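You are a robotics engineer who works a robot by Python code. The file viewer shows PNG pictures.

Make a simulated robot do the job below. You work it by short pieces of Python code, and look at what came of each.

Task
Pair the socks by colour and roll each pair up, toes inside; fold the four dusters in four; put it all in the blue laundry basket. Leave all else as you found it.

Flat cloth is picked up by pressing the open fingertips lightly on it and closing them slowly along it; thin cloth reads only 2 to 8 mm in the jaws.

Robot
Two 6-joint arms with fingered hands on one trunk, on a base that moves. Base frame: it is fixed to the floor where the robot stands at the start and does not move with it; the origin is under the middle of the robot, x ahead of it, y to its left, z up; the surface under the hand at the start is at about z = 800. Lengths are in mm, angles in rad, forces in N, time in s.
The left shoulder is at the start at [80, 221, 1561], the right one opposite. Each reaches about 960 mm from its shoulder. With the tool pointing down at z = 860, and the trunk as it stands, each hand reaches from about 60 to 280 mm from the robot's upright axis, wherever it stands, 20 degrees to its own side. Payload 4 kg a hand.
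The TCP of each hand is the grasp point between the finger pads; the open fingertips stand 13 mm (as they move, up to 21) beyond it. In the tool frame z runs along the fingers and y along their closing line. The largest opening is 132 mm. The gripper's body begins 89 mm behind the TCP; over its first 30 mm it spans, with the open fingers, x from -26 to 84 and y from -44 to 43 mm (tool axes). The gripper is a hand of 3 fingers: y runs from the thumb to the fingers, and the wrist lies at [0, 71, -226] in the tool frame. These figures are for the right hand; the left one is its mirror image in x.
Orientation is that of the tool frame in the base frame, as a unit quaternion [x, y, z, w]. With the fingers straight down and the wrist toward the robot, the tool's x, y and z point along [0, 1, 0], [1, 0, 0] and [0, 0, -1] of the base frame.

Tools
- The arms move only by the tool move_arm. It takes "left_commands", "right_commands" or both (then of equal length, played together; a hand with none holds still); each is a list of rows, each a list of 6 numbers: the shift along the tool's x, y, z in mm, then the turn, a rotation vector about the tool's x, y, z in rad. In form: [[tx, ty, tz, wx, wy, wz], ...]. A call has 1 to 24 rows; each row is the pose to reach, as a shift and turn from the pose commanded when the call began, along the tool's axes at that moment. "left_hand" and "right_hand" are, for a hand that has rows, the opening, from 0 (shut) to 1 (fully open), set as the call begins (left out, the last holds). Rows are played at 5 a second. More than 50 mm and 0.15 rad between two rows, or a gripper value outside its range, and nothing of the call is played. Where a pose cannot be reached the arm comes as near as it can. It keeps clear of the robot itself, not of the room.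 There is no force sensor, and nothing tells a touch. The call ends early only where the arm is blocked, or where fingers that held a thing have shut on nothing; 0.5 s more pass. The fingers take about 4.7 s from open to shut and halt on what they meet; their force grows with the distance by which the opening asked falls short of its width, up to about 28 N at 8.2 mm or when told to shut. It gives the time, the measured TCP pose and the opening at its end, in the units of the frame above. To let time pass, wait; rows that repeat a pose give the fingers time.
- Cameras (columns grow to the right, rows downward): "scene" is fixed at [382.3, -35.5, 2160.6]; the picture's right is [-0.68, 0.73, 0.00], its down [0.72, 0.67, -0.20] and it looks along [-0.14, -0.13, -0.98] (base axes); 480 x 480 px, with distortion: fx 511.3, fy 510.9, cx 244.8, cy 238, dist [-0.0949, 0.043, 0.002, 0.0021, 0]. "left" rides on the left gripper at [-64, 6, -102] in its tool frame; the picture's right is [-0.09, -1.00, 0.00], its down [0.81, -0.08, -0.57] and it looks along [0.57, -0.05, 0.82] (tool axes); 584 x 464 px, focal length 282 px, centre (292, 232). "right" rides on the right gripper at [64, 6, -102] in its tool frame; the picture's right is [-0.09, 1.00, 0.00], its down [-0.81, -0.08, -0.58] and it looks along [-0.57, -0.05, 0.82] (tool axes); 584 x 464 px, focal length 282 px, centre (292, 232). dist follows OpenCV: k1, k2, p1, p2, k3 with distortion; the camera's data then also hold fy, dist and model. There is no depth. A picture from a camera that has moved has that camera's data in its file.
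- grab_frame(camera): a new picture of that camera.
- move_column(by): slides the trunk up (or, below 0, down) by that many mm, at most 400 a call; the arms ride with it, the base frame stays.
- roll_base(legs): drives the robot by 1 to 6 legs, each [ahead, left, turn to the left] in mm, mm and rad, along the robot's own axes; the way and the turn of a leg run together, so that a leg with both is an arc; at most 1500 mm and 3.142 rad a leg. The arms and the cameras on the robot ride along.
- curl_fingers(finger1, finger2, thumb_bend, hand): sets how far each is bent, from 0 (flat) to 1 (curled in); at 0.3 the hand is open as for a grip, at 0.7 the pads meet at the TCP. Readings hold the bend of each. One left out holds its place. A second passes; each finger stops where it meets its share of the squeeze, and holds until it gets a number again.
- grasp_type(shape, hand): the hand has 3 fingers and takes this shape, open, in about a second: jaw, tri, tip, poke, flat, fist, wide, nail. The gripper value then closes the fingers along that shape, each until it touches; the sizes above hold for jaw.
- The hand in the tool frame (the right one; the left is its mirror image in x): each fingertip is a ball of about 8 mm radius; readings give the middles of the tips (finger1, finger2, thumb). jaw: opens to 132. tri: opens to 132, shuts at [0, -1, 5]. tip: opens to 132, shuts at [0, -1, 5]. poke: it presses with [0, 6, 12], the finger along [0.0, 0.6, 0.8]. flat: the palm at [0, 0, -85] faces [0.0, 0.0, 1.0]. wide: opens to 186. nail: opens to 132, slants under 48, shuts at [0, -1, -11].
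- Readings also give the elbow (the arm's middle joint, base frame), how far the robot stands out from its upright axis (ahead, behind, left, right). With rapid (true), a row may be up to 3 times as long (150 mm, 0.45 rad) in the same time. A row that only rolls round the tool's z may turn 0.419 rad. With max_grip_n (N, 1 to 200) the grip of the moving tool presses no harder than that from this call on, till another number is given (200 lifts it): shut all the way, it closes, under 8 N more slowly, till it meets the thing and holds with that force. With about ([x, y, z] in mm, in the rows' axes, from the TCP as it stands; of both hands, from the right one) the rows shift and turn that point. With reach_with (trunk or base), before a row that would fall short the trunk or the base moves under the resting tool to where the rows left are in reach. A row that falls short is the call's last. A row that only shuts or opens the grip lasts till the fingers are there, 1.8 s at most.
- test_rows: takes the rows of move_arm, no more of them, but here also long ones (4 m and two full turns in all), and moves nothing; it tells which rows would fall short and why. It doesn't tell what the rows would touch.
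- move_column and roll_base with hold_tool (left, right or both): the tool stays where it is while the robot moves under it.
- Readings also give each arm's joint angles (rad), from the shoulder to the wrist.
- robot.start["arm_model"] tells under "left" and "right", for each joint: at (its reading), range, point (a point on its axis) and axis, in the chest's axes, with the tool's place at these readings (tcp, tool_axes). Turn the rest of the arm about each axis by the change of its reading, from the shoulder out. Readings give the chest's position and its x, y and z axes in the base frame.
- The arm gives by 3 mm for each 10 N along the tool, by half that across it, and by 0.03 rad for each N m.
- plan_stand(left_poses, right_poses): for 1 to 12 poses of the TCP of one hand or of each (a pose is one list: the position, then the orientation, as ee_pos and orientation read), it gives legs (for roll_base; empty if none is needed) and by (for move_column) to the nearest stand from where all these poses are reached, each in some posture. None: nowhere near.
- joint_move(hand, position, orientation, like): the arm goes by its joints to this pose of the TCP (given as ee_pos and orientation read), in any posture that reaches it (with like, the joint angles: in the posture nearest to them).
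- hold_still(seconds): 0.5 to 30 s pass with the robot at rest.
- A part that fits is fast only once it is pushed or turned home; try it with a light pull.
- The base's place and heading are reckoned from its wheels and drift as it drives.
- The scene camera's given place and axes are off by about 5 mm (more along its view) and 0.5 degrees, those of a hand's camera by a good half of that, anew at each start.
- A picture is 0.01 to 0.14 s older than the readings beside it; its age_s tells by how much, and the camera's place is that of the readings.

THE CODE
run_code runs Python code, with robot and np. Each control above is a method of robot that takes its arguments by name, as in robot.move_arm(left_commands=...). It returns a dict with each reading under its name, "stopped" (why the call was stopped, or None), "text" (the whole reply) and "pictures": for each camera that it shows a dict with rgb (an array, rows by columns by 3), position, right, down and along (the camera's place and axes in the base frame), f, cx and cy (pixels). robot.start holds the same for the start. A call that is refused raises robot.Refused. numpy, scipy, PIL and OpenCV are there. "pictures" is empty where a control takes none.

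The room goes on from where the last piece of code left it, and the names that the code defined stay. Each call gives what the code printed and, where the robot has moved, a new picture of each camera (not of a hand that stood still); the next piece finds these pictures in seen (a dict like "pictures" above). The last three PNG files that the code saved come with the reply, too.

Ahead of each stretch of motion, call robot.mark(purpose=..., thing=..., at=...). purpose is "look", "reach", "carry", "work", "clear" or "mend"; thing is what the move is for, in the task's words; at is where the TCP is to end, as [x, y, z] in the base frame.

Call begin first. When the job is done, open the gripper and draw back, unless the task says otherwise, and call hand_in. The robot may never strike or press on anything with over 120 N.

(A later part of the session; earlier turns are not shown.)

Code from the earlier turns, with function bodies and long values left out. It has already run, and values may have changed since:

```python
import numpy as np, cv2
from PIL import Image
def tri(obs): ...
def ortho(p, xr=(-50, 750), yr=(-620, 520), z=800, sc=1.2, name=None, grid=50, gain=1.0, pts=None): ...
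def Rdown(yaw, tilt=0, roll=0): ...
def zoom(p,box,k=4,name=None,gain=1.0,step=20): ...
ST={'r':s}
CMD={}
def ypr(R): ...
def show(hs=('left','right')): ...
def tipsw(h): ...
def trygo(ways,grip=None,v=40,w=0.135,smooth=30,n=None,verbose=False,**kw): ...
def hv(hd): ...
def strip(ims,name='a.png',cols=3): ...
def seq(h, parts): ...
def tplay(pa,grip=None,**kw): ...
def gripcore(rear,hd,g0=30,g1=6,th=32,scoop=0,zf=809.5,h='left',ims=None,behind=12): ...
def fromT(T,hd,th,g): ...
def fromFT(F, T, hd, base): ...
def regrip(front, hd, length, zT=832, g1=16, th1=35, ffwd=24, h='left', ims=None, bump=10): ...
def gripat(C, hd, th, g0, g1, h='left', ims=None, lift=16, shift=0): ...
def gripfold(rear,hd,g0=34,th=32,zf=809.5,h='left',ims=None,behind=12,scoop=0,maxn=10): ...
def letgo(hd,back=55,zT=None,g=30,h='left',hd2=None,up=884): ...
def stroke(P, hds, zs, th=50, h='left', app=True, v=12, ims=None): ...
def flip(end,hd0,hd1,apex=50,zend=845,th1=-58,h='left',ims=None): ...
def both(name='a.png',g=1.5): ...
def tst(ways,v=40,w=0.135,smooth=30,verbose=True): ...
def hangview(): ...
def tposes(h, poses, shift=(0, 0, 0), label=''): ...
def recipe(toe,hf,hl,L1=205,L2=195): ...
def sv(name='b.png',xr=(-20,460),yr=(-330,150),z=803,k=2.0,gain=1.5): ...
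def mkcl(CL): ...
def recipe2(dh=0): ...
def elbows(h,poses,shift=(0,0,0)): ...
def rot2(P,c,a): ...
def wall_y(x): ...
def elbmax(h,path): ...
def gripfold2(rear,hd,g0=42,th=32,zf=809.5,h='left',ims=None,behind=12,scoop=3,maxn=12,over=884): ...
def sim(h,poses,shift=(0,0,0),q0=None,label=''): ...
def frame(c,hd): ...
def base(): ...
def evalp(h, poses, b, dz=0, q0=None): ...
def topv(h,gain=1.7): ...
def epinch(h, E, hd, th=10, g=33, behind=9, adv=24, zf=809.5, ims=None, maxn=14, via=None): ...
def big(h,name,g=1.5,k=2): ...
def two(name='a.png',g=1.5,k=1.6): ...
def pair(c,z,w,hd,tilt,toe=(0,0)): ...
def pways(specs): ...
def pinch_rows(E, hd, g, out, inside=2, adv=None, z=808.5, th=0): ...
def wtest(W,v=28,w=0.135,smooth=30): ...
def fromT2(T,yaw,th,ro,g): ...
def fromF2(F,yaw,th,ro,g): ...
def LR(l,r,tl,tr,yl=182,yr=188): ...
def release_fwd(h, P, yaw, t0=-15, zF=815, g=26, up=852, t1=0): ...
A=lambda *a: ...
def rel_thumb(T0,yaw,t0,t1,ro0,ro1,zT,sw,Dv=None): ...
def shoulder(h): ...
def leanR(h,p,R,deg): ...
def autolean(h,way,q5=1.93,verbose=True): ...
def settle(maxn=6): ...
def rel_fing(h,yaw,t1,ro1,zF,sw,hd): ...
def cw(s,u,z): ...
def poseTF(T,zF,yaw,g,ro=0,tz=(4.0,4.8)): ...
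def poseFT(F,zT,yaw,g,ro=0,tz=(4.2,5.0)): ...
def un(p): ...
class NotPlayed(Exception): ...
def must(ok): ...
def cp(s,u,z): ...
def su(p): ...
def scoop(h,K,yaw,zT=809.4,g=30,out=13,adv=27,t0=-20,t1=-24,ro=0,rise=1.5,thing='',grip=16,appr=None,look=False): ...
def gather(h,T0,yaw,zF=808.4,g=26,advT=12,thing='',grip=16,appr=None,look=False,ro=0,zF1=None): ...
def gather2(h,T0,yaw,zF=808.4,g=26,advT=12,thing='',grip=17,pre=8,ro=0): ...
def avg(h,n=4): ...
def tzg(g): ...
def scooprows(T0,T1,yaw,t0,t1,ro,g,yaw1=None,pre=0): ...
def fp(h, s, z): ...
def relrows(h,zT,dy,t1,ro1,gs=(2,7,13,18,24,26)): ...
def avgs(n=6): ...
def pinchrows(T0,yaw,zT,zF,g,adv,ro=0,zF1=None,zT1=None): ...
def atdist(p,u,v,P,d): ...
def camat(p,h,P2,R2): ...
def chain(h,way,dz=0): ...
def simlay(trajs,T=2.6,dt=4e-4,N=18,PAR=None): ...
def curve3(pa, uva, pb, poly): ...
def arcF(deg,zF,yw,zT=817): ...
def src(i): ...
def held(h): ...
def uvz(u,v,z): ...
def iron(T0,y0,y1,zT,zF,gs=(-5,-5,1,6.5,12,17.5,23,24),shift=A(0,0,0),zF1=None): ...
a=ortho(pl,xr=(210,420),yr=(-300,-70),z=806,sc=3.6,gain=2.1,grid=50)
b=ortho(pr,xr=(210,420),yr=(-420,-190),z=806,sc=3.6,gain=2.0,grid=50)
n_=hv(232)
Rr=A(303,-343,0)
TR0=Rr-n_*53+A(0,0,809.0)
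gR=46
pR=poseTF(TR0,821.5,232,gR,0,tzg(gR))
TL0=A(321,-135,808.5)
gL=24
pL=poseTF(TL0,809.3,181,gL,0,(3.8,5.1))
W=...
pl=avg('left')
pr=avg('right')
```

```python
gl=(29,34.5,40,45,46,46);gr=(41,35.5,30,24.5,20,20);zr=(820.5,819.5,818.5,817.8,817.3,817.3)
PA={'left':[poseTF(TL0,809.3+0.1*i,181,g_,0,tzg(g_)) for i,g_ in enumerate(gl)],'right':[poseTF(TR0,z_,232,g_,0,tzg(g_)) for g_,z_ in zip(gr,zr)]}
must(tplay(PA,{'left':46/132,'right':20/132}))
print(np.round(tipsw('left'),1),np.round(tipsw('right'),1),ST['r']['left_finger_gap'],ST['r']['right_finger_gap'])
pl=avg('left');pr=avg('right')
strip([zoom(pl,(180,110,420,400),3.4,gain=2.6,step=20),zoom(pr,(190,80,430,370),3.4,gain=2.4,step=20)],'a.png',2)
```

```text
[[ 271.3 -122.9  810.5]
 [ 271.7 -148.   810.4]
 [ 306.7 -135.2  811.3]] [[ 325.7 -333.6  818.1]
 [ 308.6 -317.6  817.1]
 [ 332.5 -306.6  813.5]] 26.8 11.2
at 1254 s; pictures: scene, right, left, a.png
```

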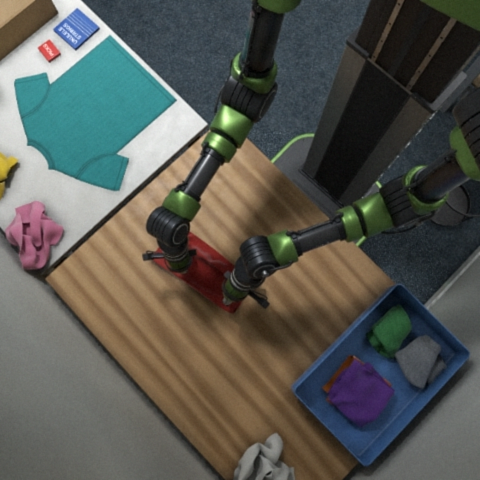

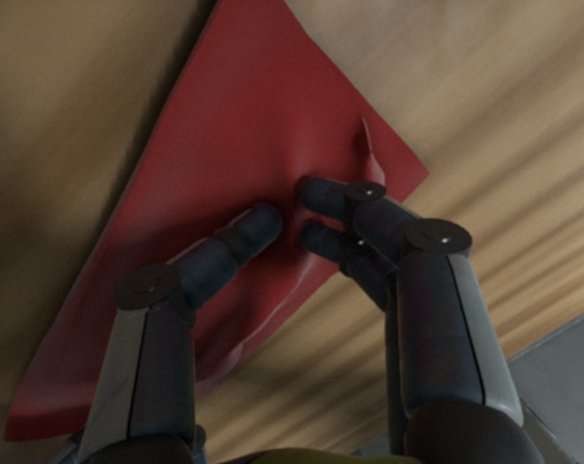

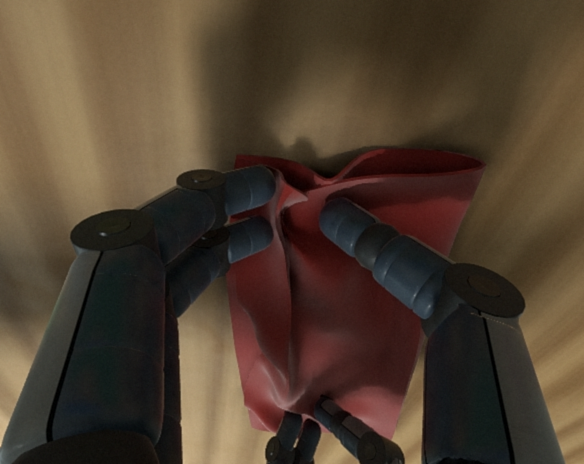

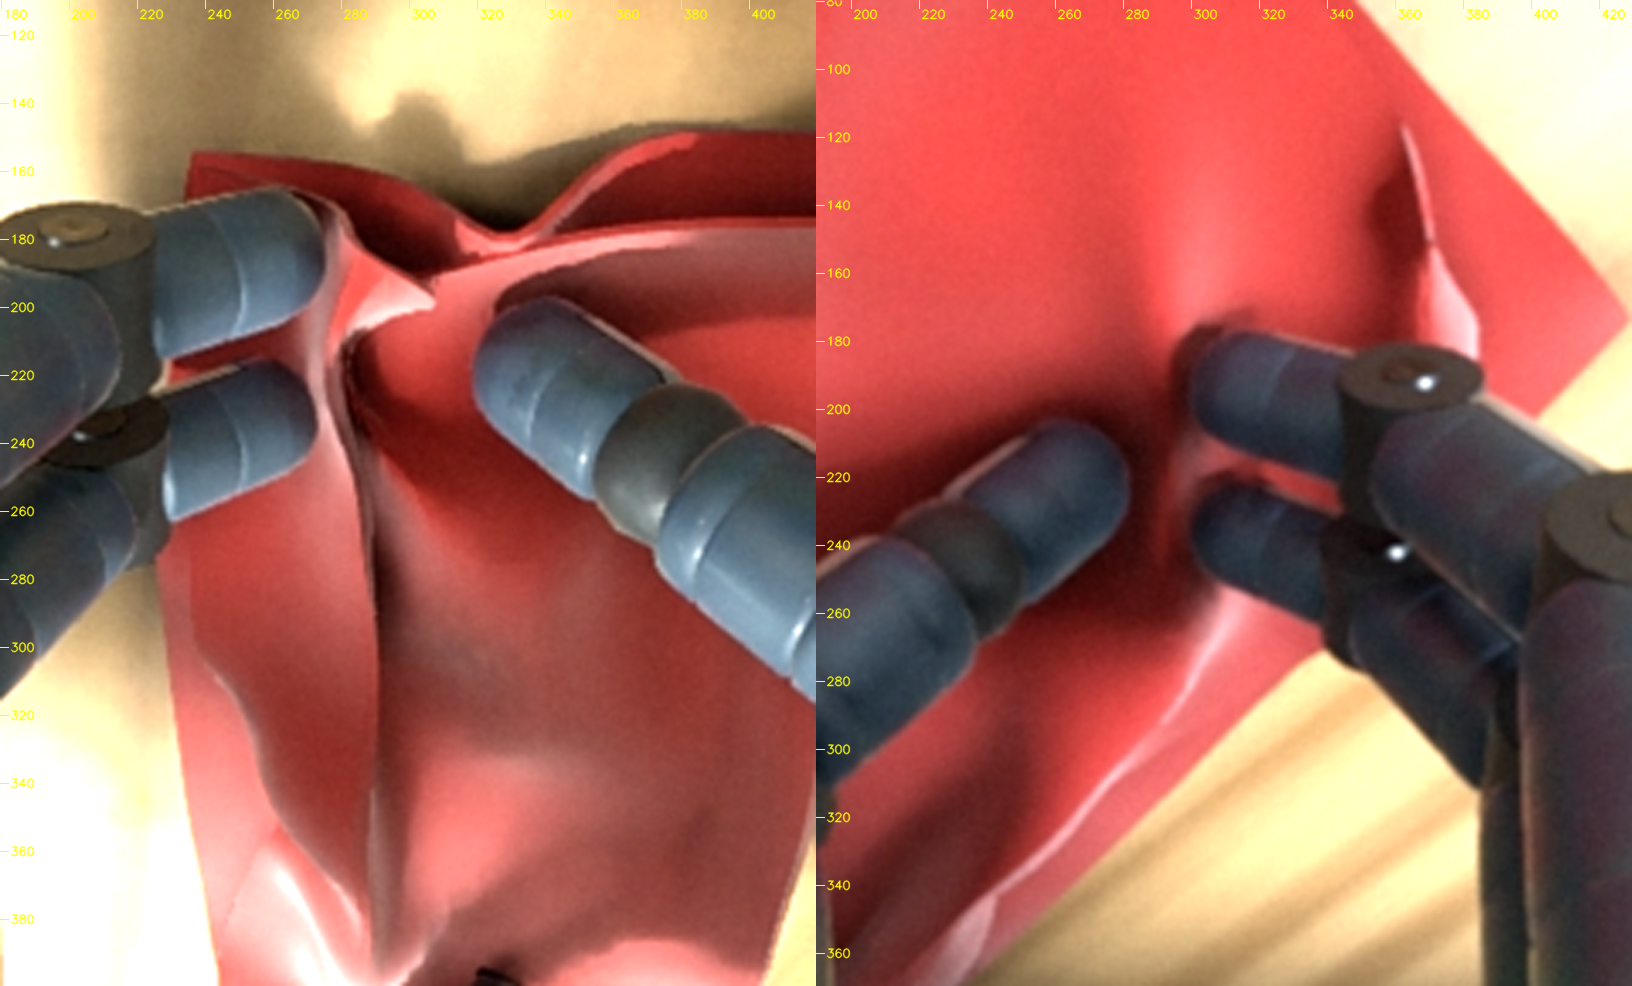

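```python
pL=poseTF(TL0+A(0,0,1.6),811.3,181,46,0,tzg(46));pL2=poseTF(TL0+A(0,0,1.9),811.6,181,46,0,tzg(46))
p0,R0=CMD['right']
must(tplay({'left':[pL,pL,pL2,pL2],'right':[(p0+A(0,0,z),R0) for z in (4,9,14,18)]}))
print(np.round(tipsw('left'),1),np.round(tipsw('right'),1),ST['r']['left_finger_gap'],ST['r']['right_finger_gap'])
pl=avg('left');pr=avg('right')
strip([zoom(pl,(180,110,420,400),3.4,gain=2.6,step=20),zoom(pr,(190,80,430,370),3.4,gain=2.4,step=20)],'a.png',2)
```

```text
[[ 270.1 -123.9  811.4]
 [ 271.2 -148.   810.9]
 [ 308.1 -134.9  811.4]] [[ 323.1 -336.7  836.6]
 [ 304.5 -321.6  835.8]
 [ 335.7 -300.   827.2]] 24.8 19.2
at 1255 s; pictures: scene, right, a.png
```

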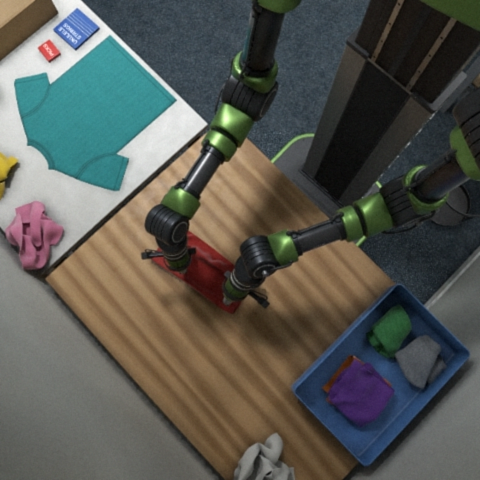

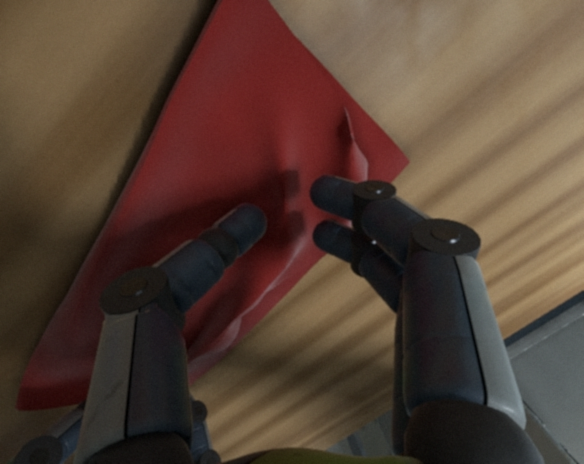

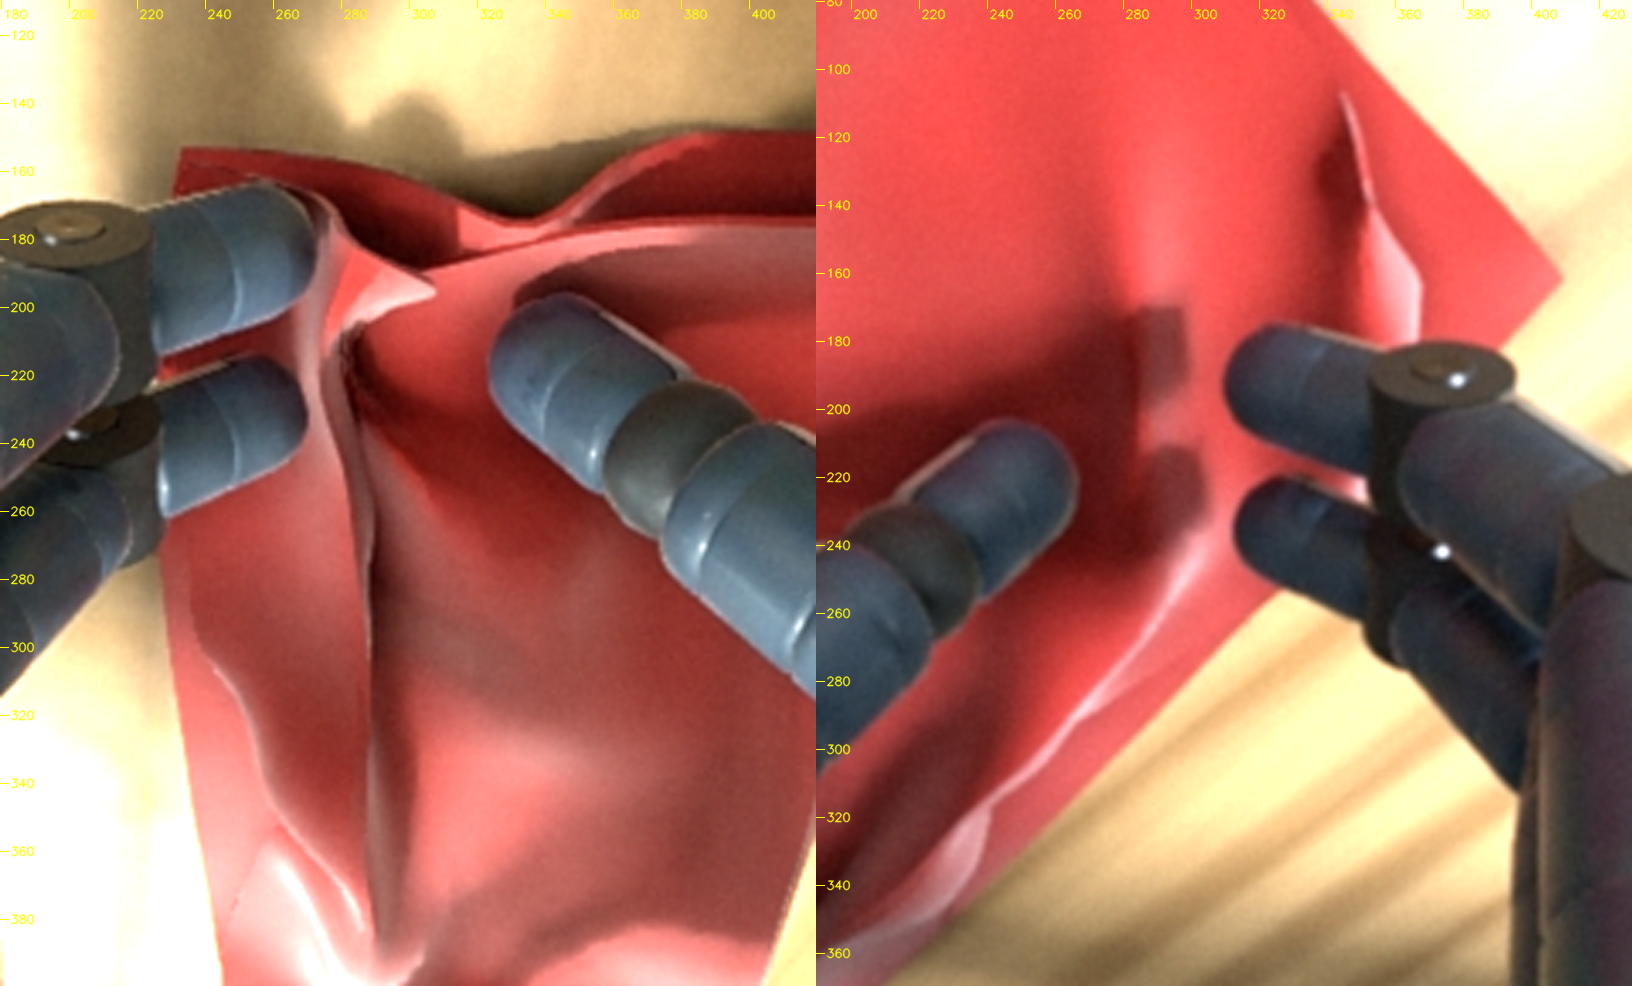

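```python
p0,R0=CMD['left']
must(tplay({'left':[(p0+A(0,0,z),R0) for z in (0.7,0.7,1.2,1.2,1.5,1.5)]},{'left':42/132}))
print(np.round(tipsw('left'),1),ST['r']['left_finger_gap'])
pl=avg('left');pr=avg('right')
a=ortho(pl,xr=(220,400),yr=(-280,-80),z=806,sc=4.2,gain=2.2,grid=20);b=ortho(pr,xr=(240,420),yr=(-400,-200),z=810,sc=4.2,gain=2.1,grid=20,pts=tipsw('right'))
Image.fromarray(np.hstack([a,b])).save('c.png')
```

```text
[[ 266.2 -124.7  812.8]
 [ 268.  -148.2  814. ]
 [ 312.4 -135.2  812.4]] 31.8
at 1257 s; pictures: scene, left, c.png
```

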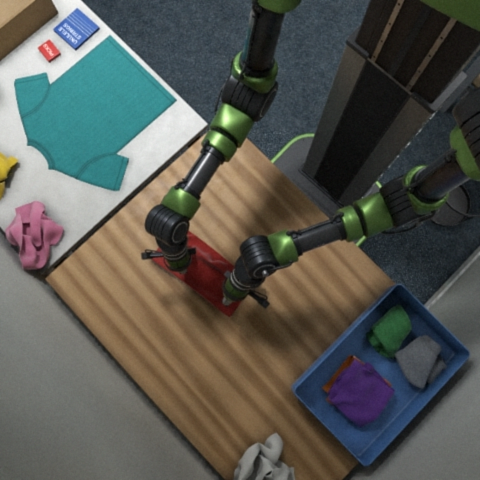

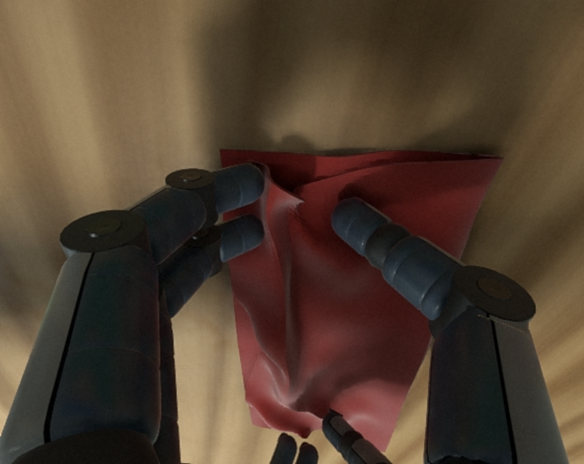

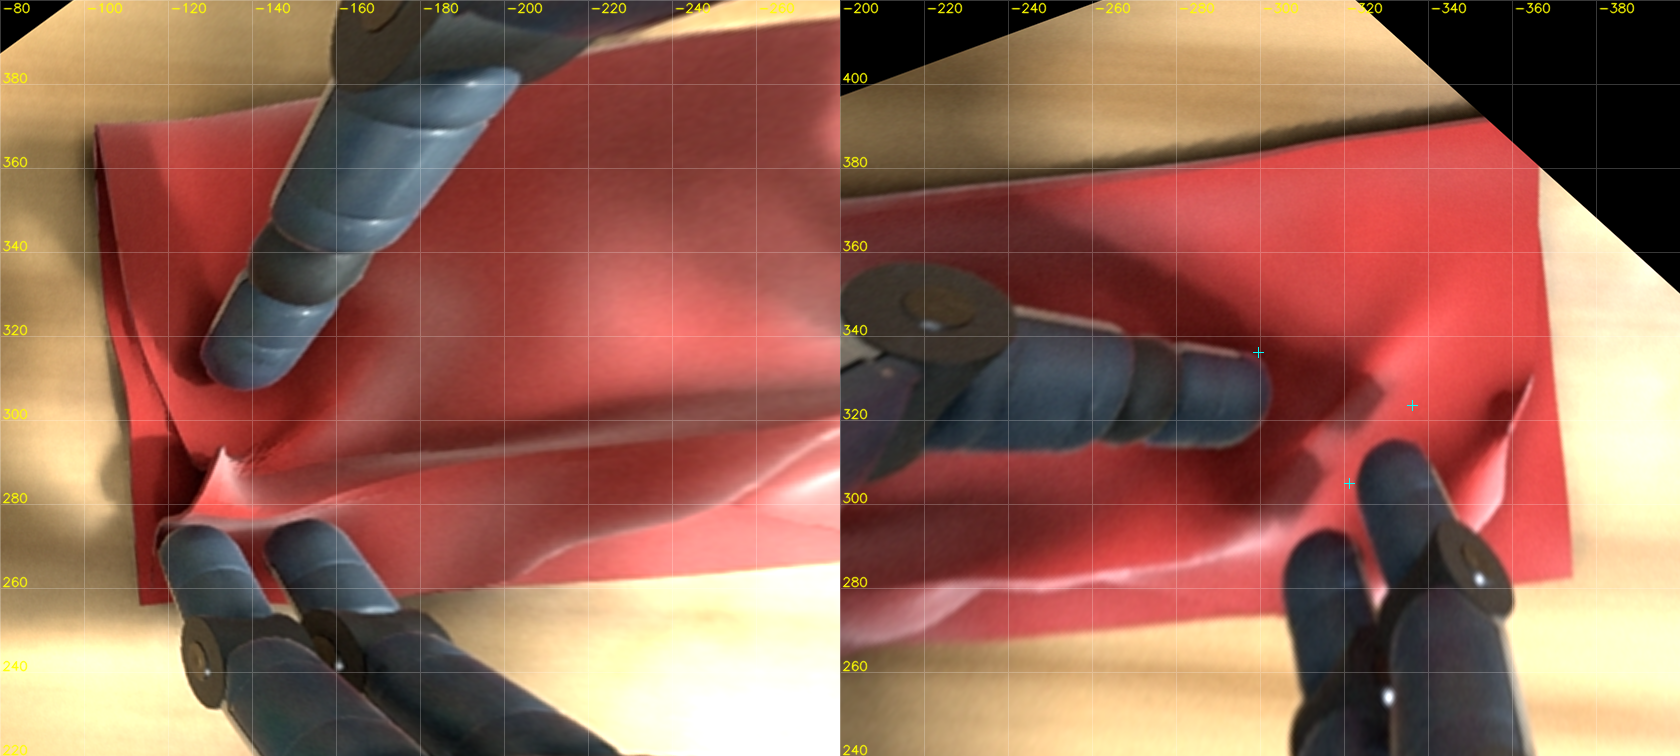

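```python
U=hv(6.5);V=hv(276.5)
SC=A(367,-102,0);NC=A(256,-113,0)
gR=33;FR=SC-U*16+V*35
PR,RR=poseFT(FR+A(0,0,832),828,274,gR,0,(4.0,4.7))
pl0,Rl0=CMD['left'];pr0,Rr0=CMD['right']
WL=[(pl0+A(0,0,22),Rl0),(A(262,-112,866),Rdown(225,-6,4)),(A(222,-100,866),Rdown(272,-10,12))]
WR=[(pr0+A(6,8,22),Rdown(236,-6,0)),(A(345,-220,868),Rdown(256,-2,-4)),(PR+A(0,-8,22),Rdown(272,-4,-2)),(PR,RR)]
print(PR,ypr(RR))
robot.mark(purpose='reach',thing='red duster: left end, for the second fold',at=PR.tolist())
if wtest({'left':WL,'right':WR},v=30): must(trygo({'left':WL,'right':WR},{'left':33/132,'right':33/132},v=30))
show();pl=avg('left');pr=avg('right')
a=ortho(pl,xr=(220,400),yr=(-260,-60),z=805,sc=4.2,gain=2.2,grid=20);b=ortho(pr,xr=(220,400),yr=(-260,-60),z=805,sc=4.2,gain=2.1,grid=20,pts=tipsw('right'))
Image.fromarray(np.hstack([a,b])).save('c.png');two('a.png',2.0,1.5)
```

```text
[ 353.33267804 -113.81344025  834.37618933] [-86.   -5.4  -0. ]
left n 14 err 0.0@1 margin 0.22 dq 0.13 step 17 0.131 zmin 834 wrist xmax 227 ymax -133 zmin 1063 qend [-0.54, -0.16, 1.81, -0.55, -1.78, -0.98]
right n 14 err 0.2@13 margin 0.67 dq 0.08 step 18 0.083 zmin 834 wrist xmax 362 ymax -163 zmin 1066 qend [-0.5, 0.42, 1.0, 0.59, -1.21, 1.84]
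    ['every row is in reach'] (301, array([-118.,   45., 1105.]))
t 1260.9 stopped None chest [-176.5, -188.2, 1481.4]
left [222.6 -99.1 865.9] [-88.3  -9.9  12.3] cmd [ 222. -100.  866.] gap 31.5 q [-0.54, -0.17, 1.83, -0.55, -1.78, -0.98] tips [[-11.9, 23.5, 5.2], [12.1, 24.0, 4.6], [-0.2, -26.3, 5.5]]
right [ 353.2 -113.1  836.1] [-86.   -5.5   0.2] cmd [ 353.3 -113.8  834.4] gap 32.0 q [-0.5, 0.41, 1.03, 0.58, -1.22, 1.85] tips [[12.3, 25.4, 4.5], [-11.9, 25.4, 4.5], [-0.6, -25.9, 4.8]]
at 1261 s; pictures: scene, right, left, c.png, a.png
```

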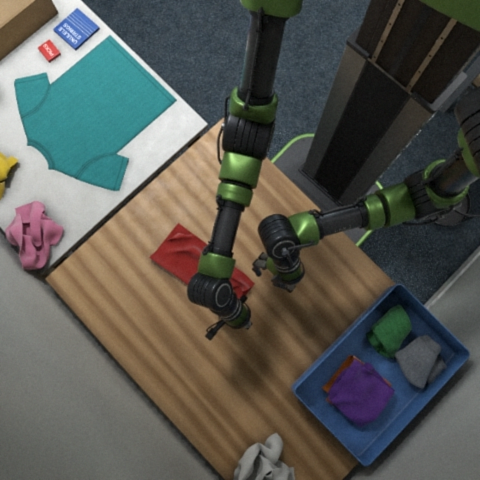

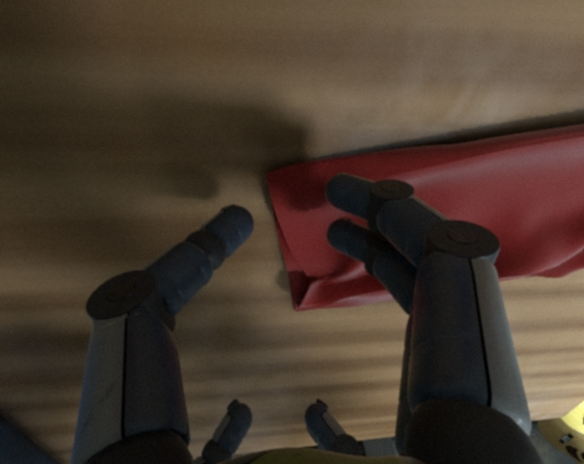

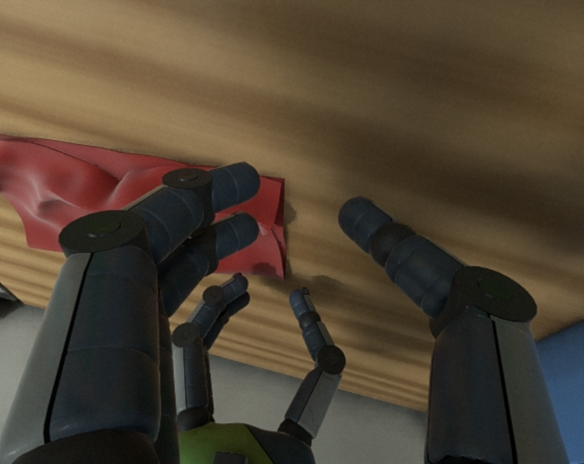

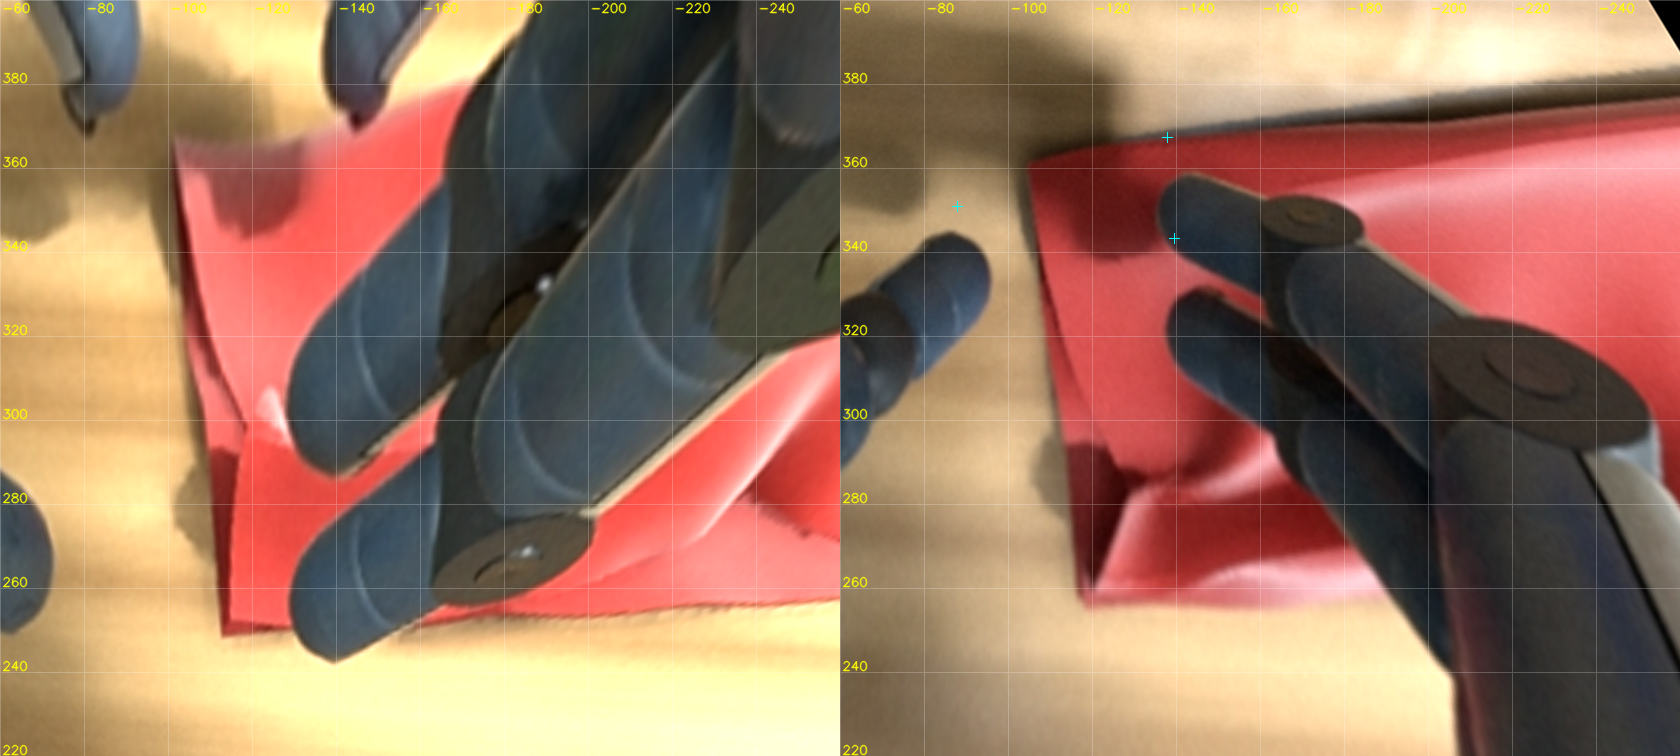

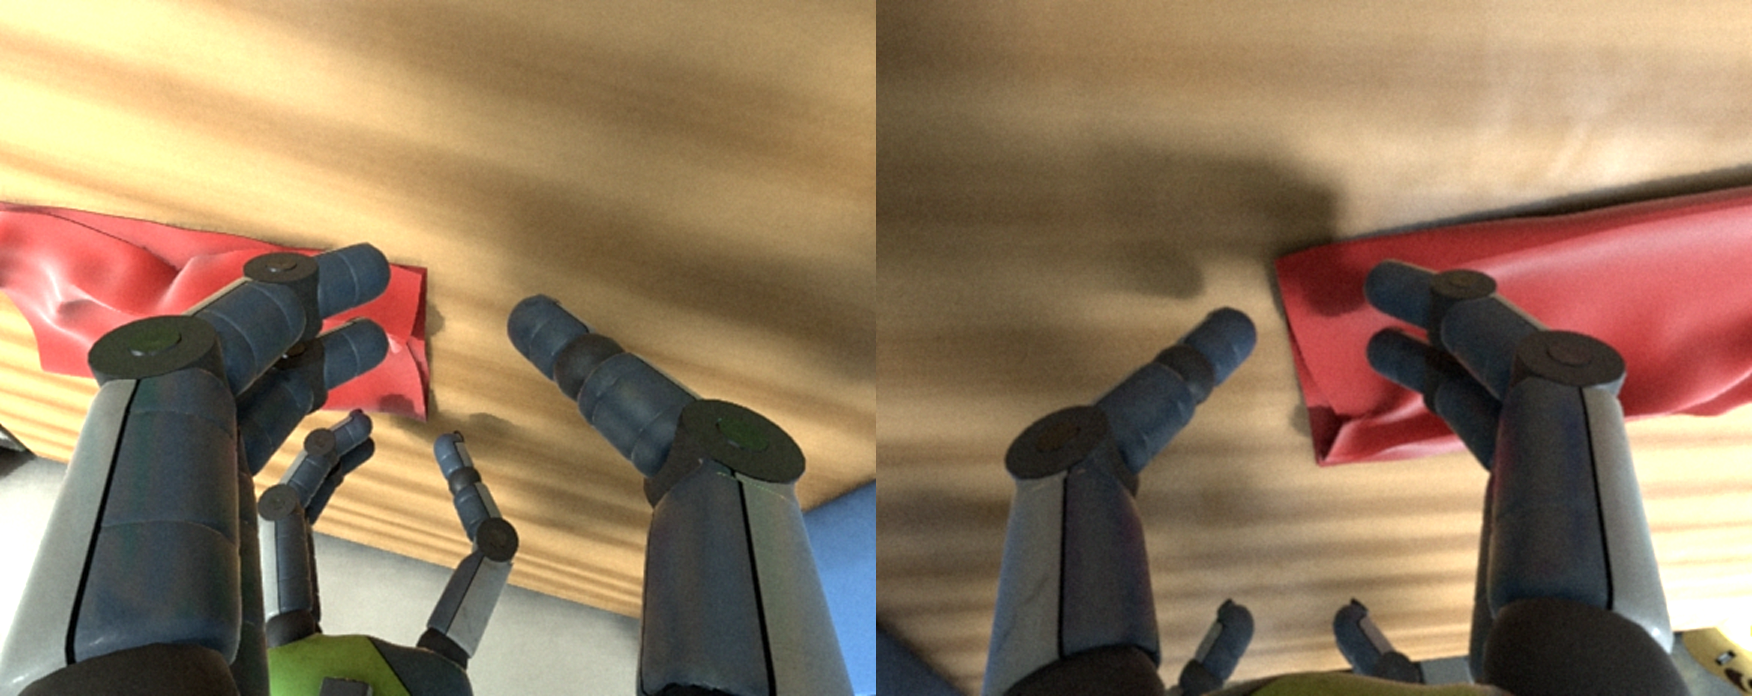

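```python
F=A(348.5,-139.5,810.3);g=32;yw=274
P,R=poseFT(F,806.9,yw,g,0,(4.6,4.6))
robot.mark(purpose='reach',thing='red duster: spine end',at=P.tolist())
must(tplay({'right':[(P+A(0,0,9),R),(P+A(0,0,2),R),(P,R)]}))
print(np.round(tipsw('right'),1));i0=topv('right',2.6)
n=6;rows=[]
for i in range(n+2):
    gg=max(-1,g-5.6*(i+1));k=min(1,(i+1)/n)
    Fi=F+A(0,1.5*k,1.8*k*k);rows.append(poseFT(Fi,806.9+1.2*k**3,yw,gg,0,(4.3,5.0)))
robot.mark(purpose='work',thing='red duster: pinch the spine end',at=rows[-1][0].tolist())
must(tplay({'right':rows},{'right':0},max_grip_n=17))
show(('right',));print(np.round(tipsw('right'),1))
strip([zoom(avg('right'),(180,100,420,340),4,gain=3,step=20),zoom(avg('left'),(170,150,350,330),5.333,gain=2.2,step=20)],'a.png',2)
```

```text
[[ 360.9 -139.4  813.4]
 [ 336.7 -141.1  813.3]
 [ 345.2  -90.   810.4]]
t 1264.3 stopped None chest [-176.9, -188.2, 1481.4]
right [ 348.4 -129.3  817.6] [-86.  -17.    0.3] cmd [ 347.9 -129.4  814.7] gap 0.0 q [-0.56, 0.46, 0.91, 0.38, -1.19, 1.95] tips [[11.6, 4.7, 7.5], [-11.9, 0.6, 3.5], [0.2, -6.7, 4.5]]
[[ 360.5 -135.1  811.9]
 [ 336.7 -131.7  814.4]
 [ 348.3 -124.2  811.3]]
at 1264 s; pictures: scene, right, a.png
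```

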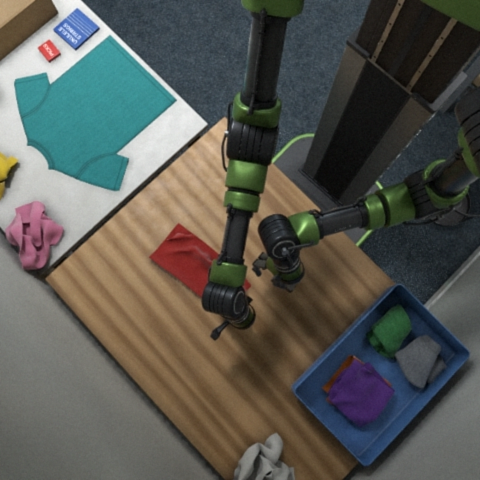

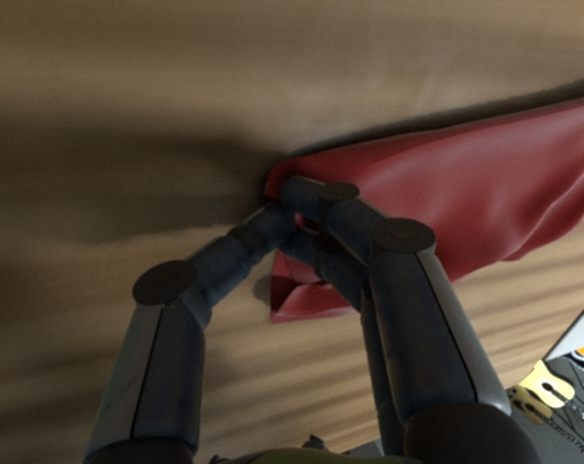

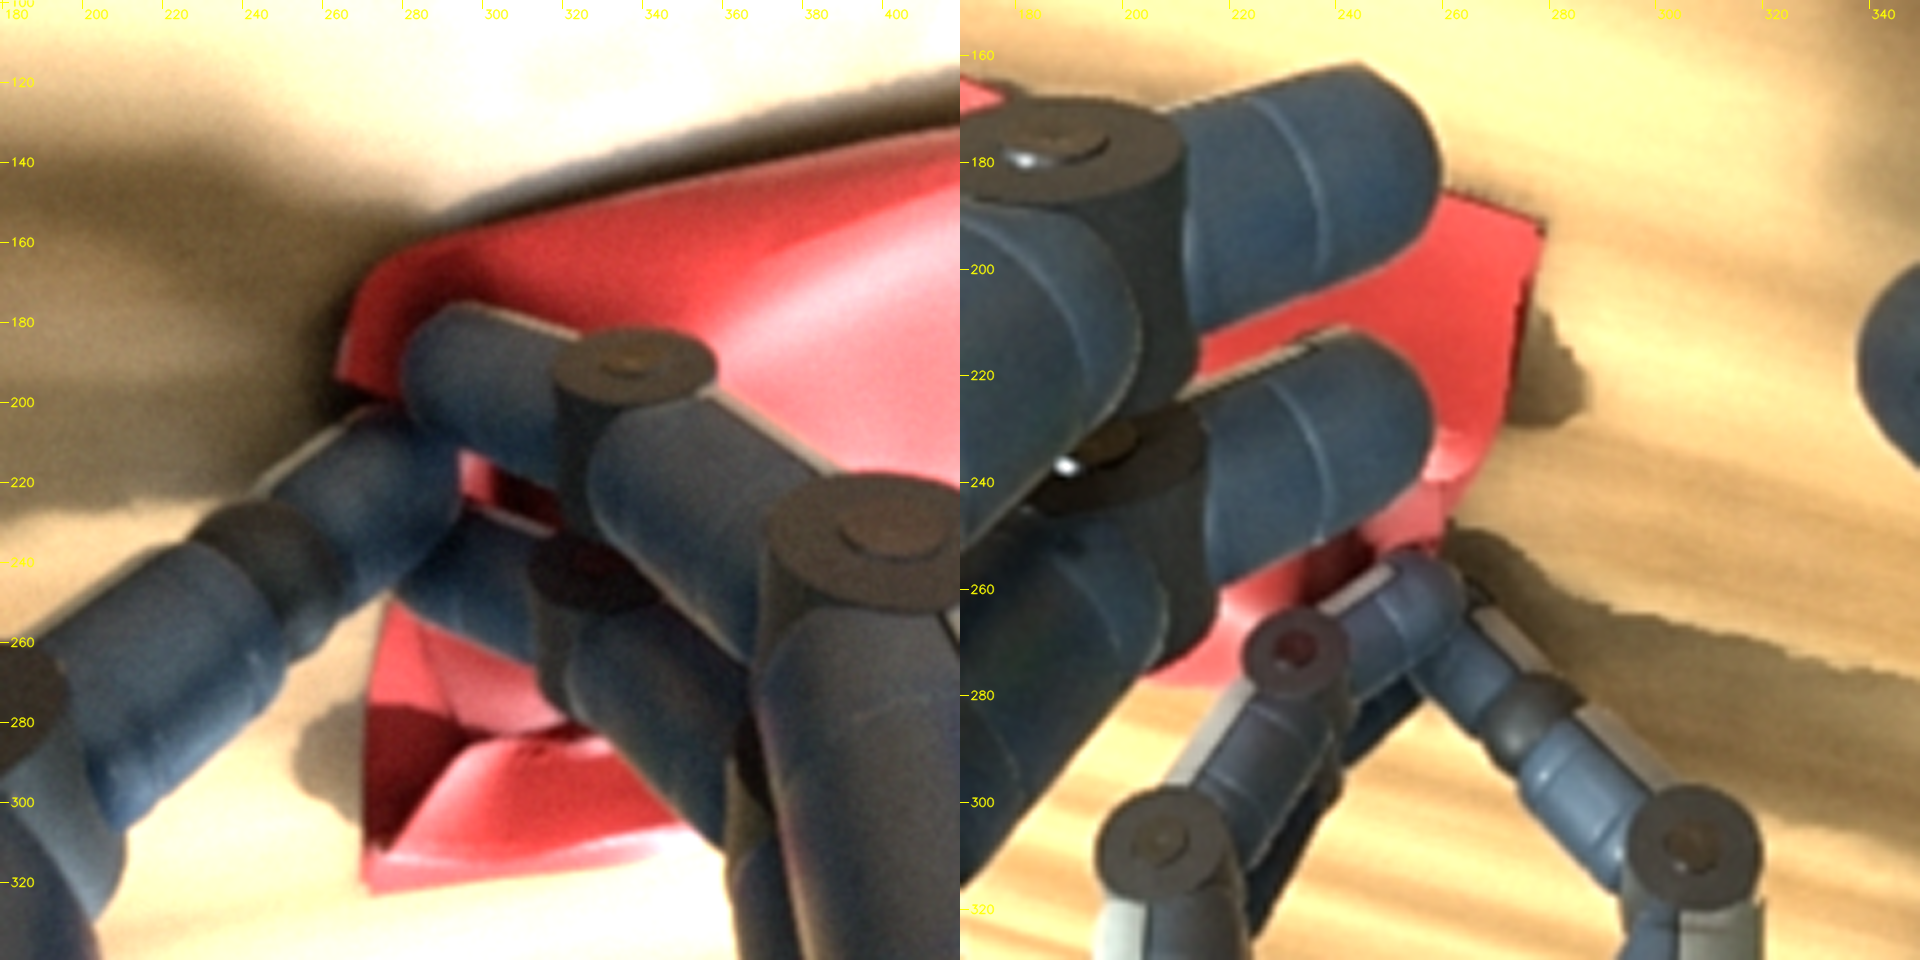

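```python
p0,R0=CMD['right']
robot.mark(purpose='work',thing='red duster: raise the spine end',at=(p0+A(0,4,17)).tolist())
must(trygo({'right':[(p0+A(0,0,9),Rdown(274,-12,-3)),(p0+A(0,4,17),Rdown(274,4,-14))]},v=8,smooth=6))
show(('right',));print(np.round(tipsw('right'),1))
pl=avg('left');pr=avg('right')
strip([zoom(pr,(180,100,420,340),4,gain=3,step=20),zoom(pl,(170,150,350,330),5.333,gain=2.2,step=20)],'a.png',2)
a=ortho(pl,xr=(220,400),yr=(-260,-60),z=805,sc=4.2,gain=2.2,grid=20);b=ortho(pr,xr=(220,400),yr=(-260,-60),z=805,sc=4.2,gain=2.4,grid=20,pts=tipsw('right'))
Image.fromarray(np.hstack([a,b])).save('c.png')
```

```text
t 1266.1 stopped None chest [-176.4, -188.3, 1481.4]
right [ 348.  -124.6  833. ] [-85.6   4.1 -13.8] cmd [ 347.9 -125.4  831.7] gap 0.0 q [-0.39, 0.55, 0.73, 0.83, -1.33, 1.73] tips [[11.9, 2.1, 6.0], [-11.9, 0.6, 3.5], [-0.1, -4.0, 2.5]]
[[ 358.2 -125.3  824.2]
 [ 335.7 -126.1  832.4]
 [ 347.  -120.5  830.9]]
at 1266 s; pictures: scene, right, a.png, c.png
```

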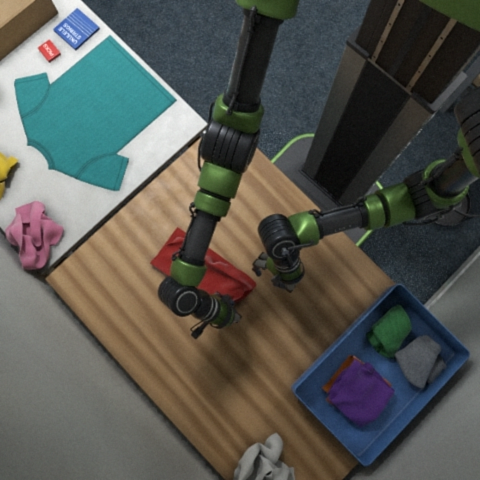

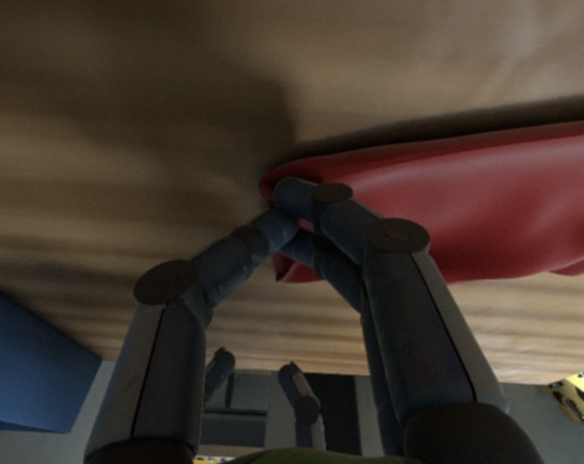

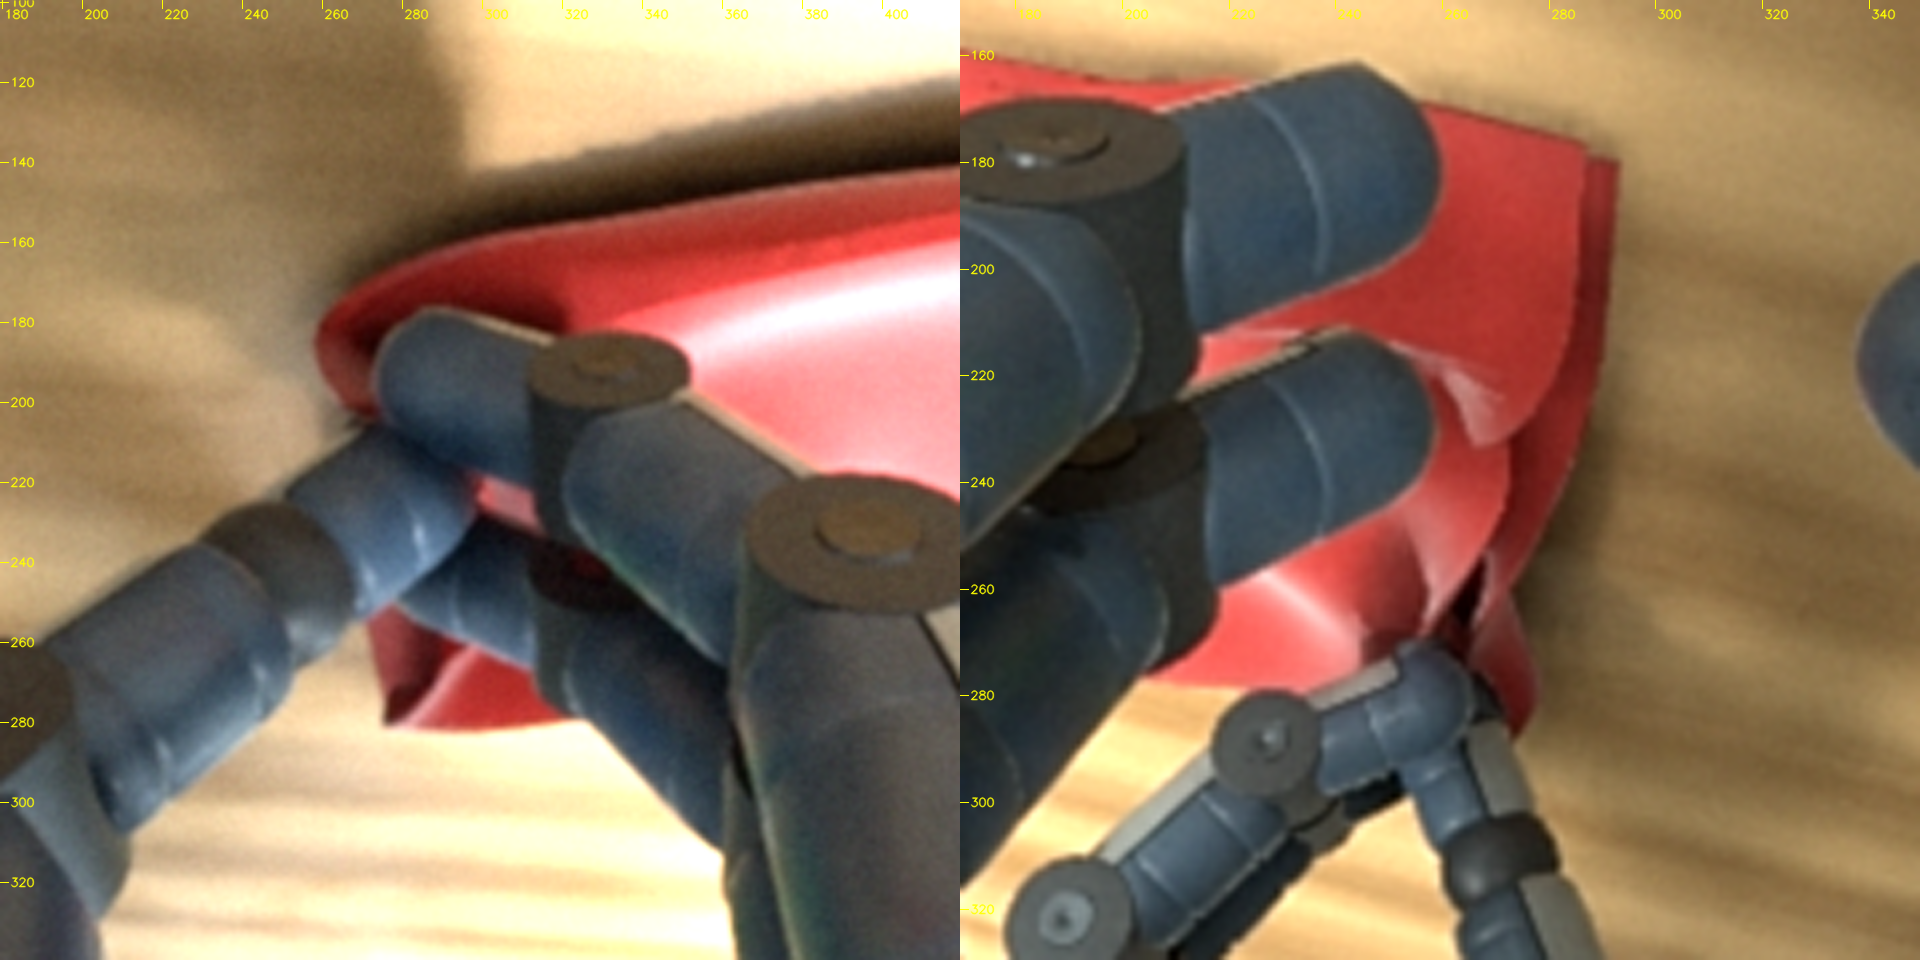

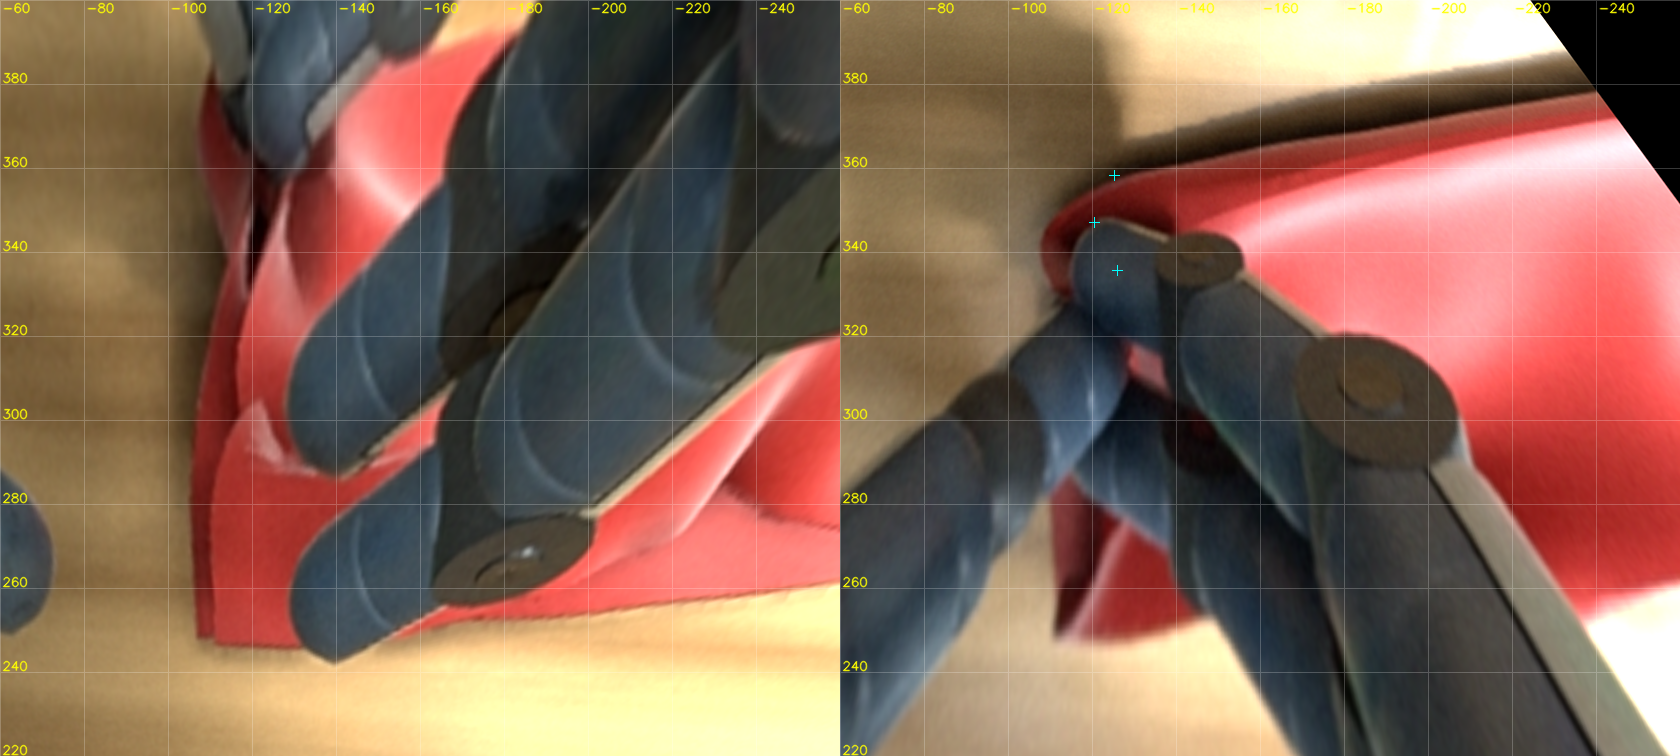

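```python
F=A(265,-143,809.6);g=32;yw=272
P,R=poseFT(F,807.2,yw,g,0,(5.2,4.8))
robot.mark(purpose='reach',thing='red duster: open corner',at=P.tolist())
W={'left':[(A(250,-112,846),Rdown(272,-6,5)),(P+A(0,0,12),R),(P,R)],'right':[(A(349,-122,832),Rdown(274,9,-18))]}
if wtest(W,v=14,smooth=10): must(trygo(W,v=14,smooth=10))
print(np.round(tipsw('left'),1),ST['r']['right_fingertips'])
strip([zoom(avg('left'),(170,100,410,340),4,gain=2.6,step=20),zoom(avg('right'),(180,100,420,340),4,gain=3,step=20)],'a.png',2)
```

```text
left n 7 err 0.1@6 margin 0.16 dq 0.10 step 12 0.051 zmin 813 wrist xmax 266 ymax -138 zmin 1042 qend [-0.52, 0.13, 1.33, -0.56, -1.82, -1.05]
right n 7 err 0.3@3 margin 0.38 dq 0.06 step 1 0.018 zmin 832 wrist xmax 426 ymax -208 zmin 1033 qend [-0.35, 0.7, 0.41, 0.95, -1.32, 1.58]
    ['every row is in reach'] (307, array([-107.,   39., 1104.]))
[[ 253.5 -142.5  811.3]
 [ 277.6 -143.3  811. ]
 [ 263.8  -92.4  810.3]] [[11.9, 2.1, 6.0], [-11.9, 0.6, 3.5], [-0.1, -4.0, 2.5]]
at 1268 s; pictures: scene, right, left, a.png
```

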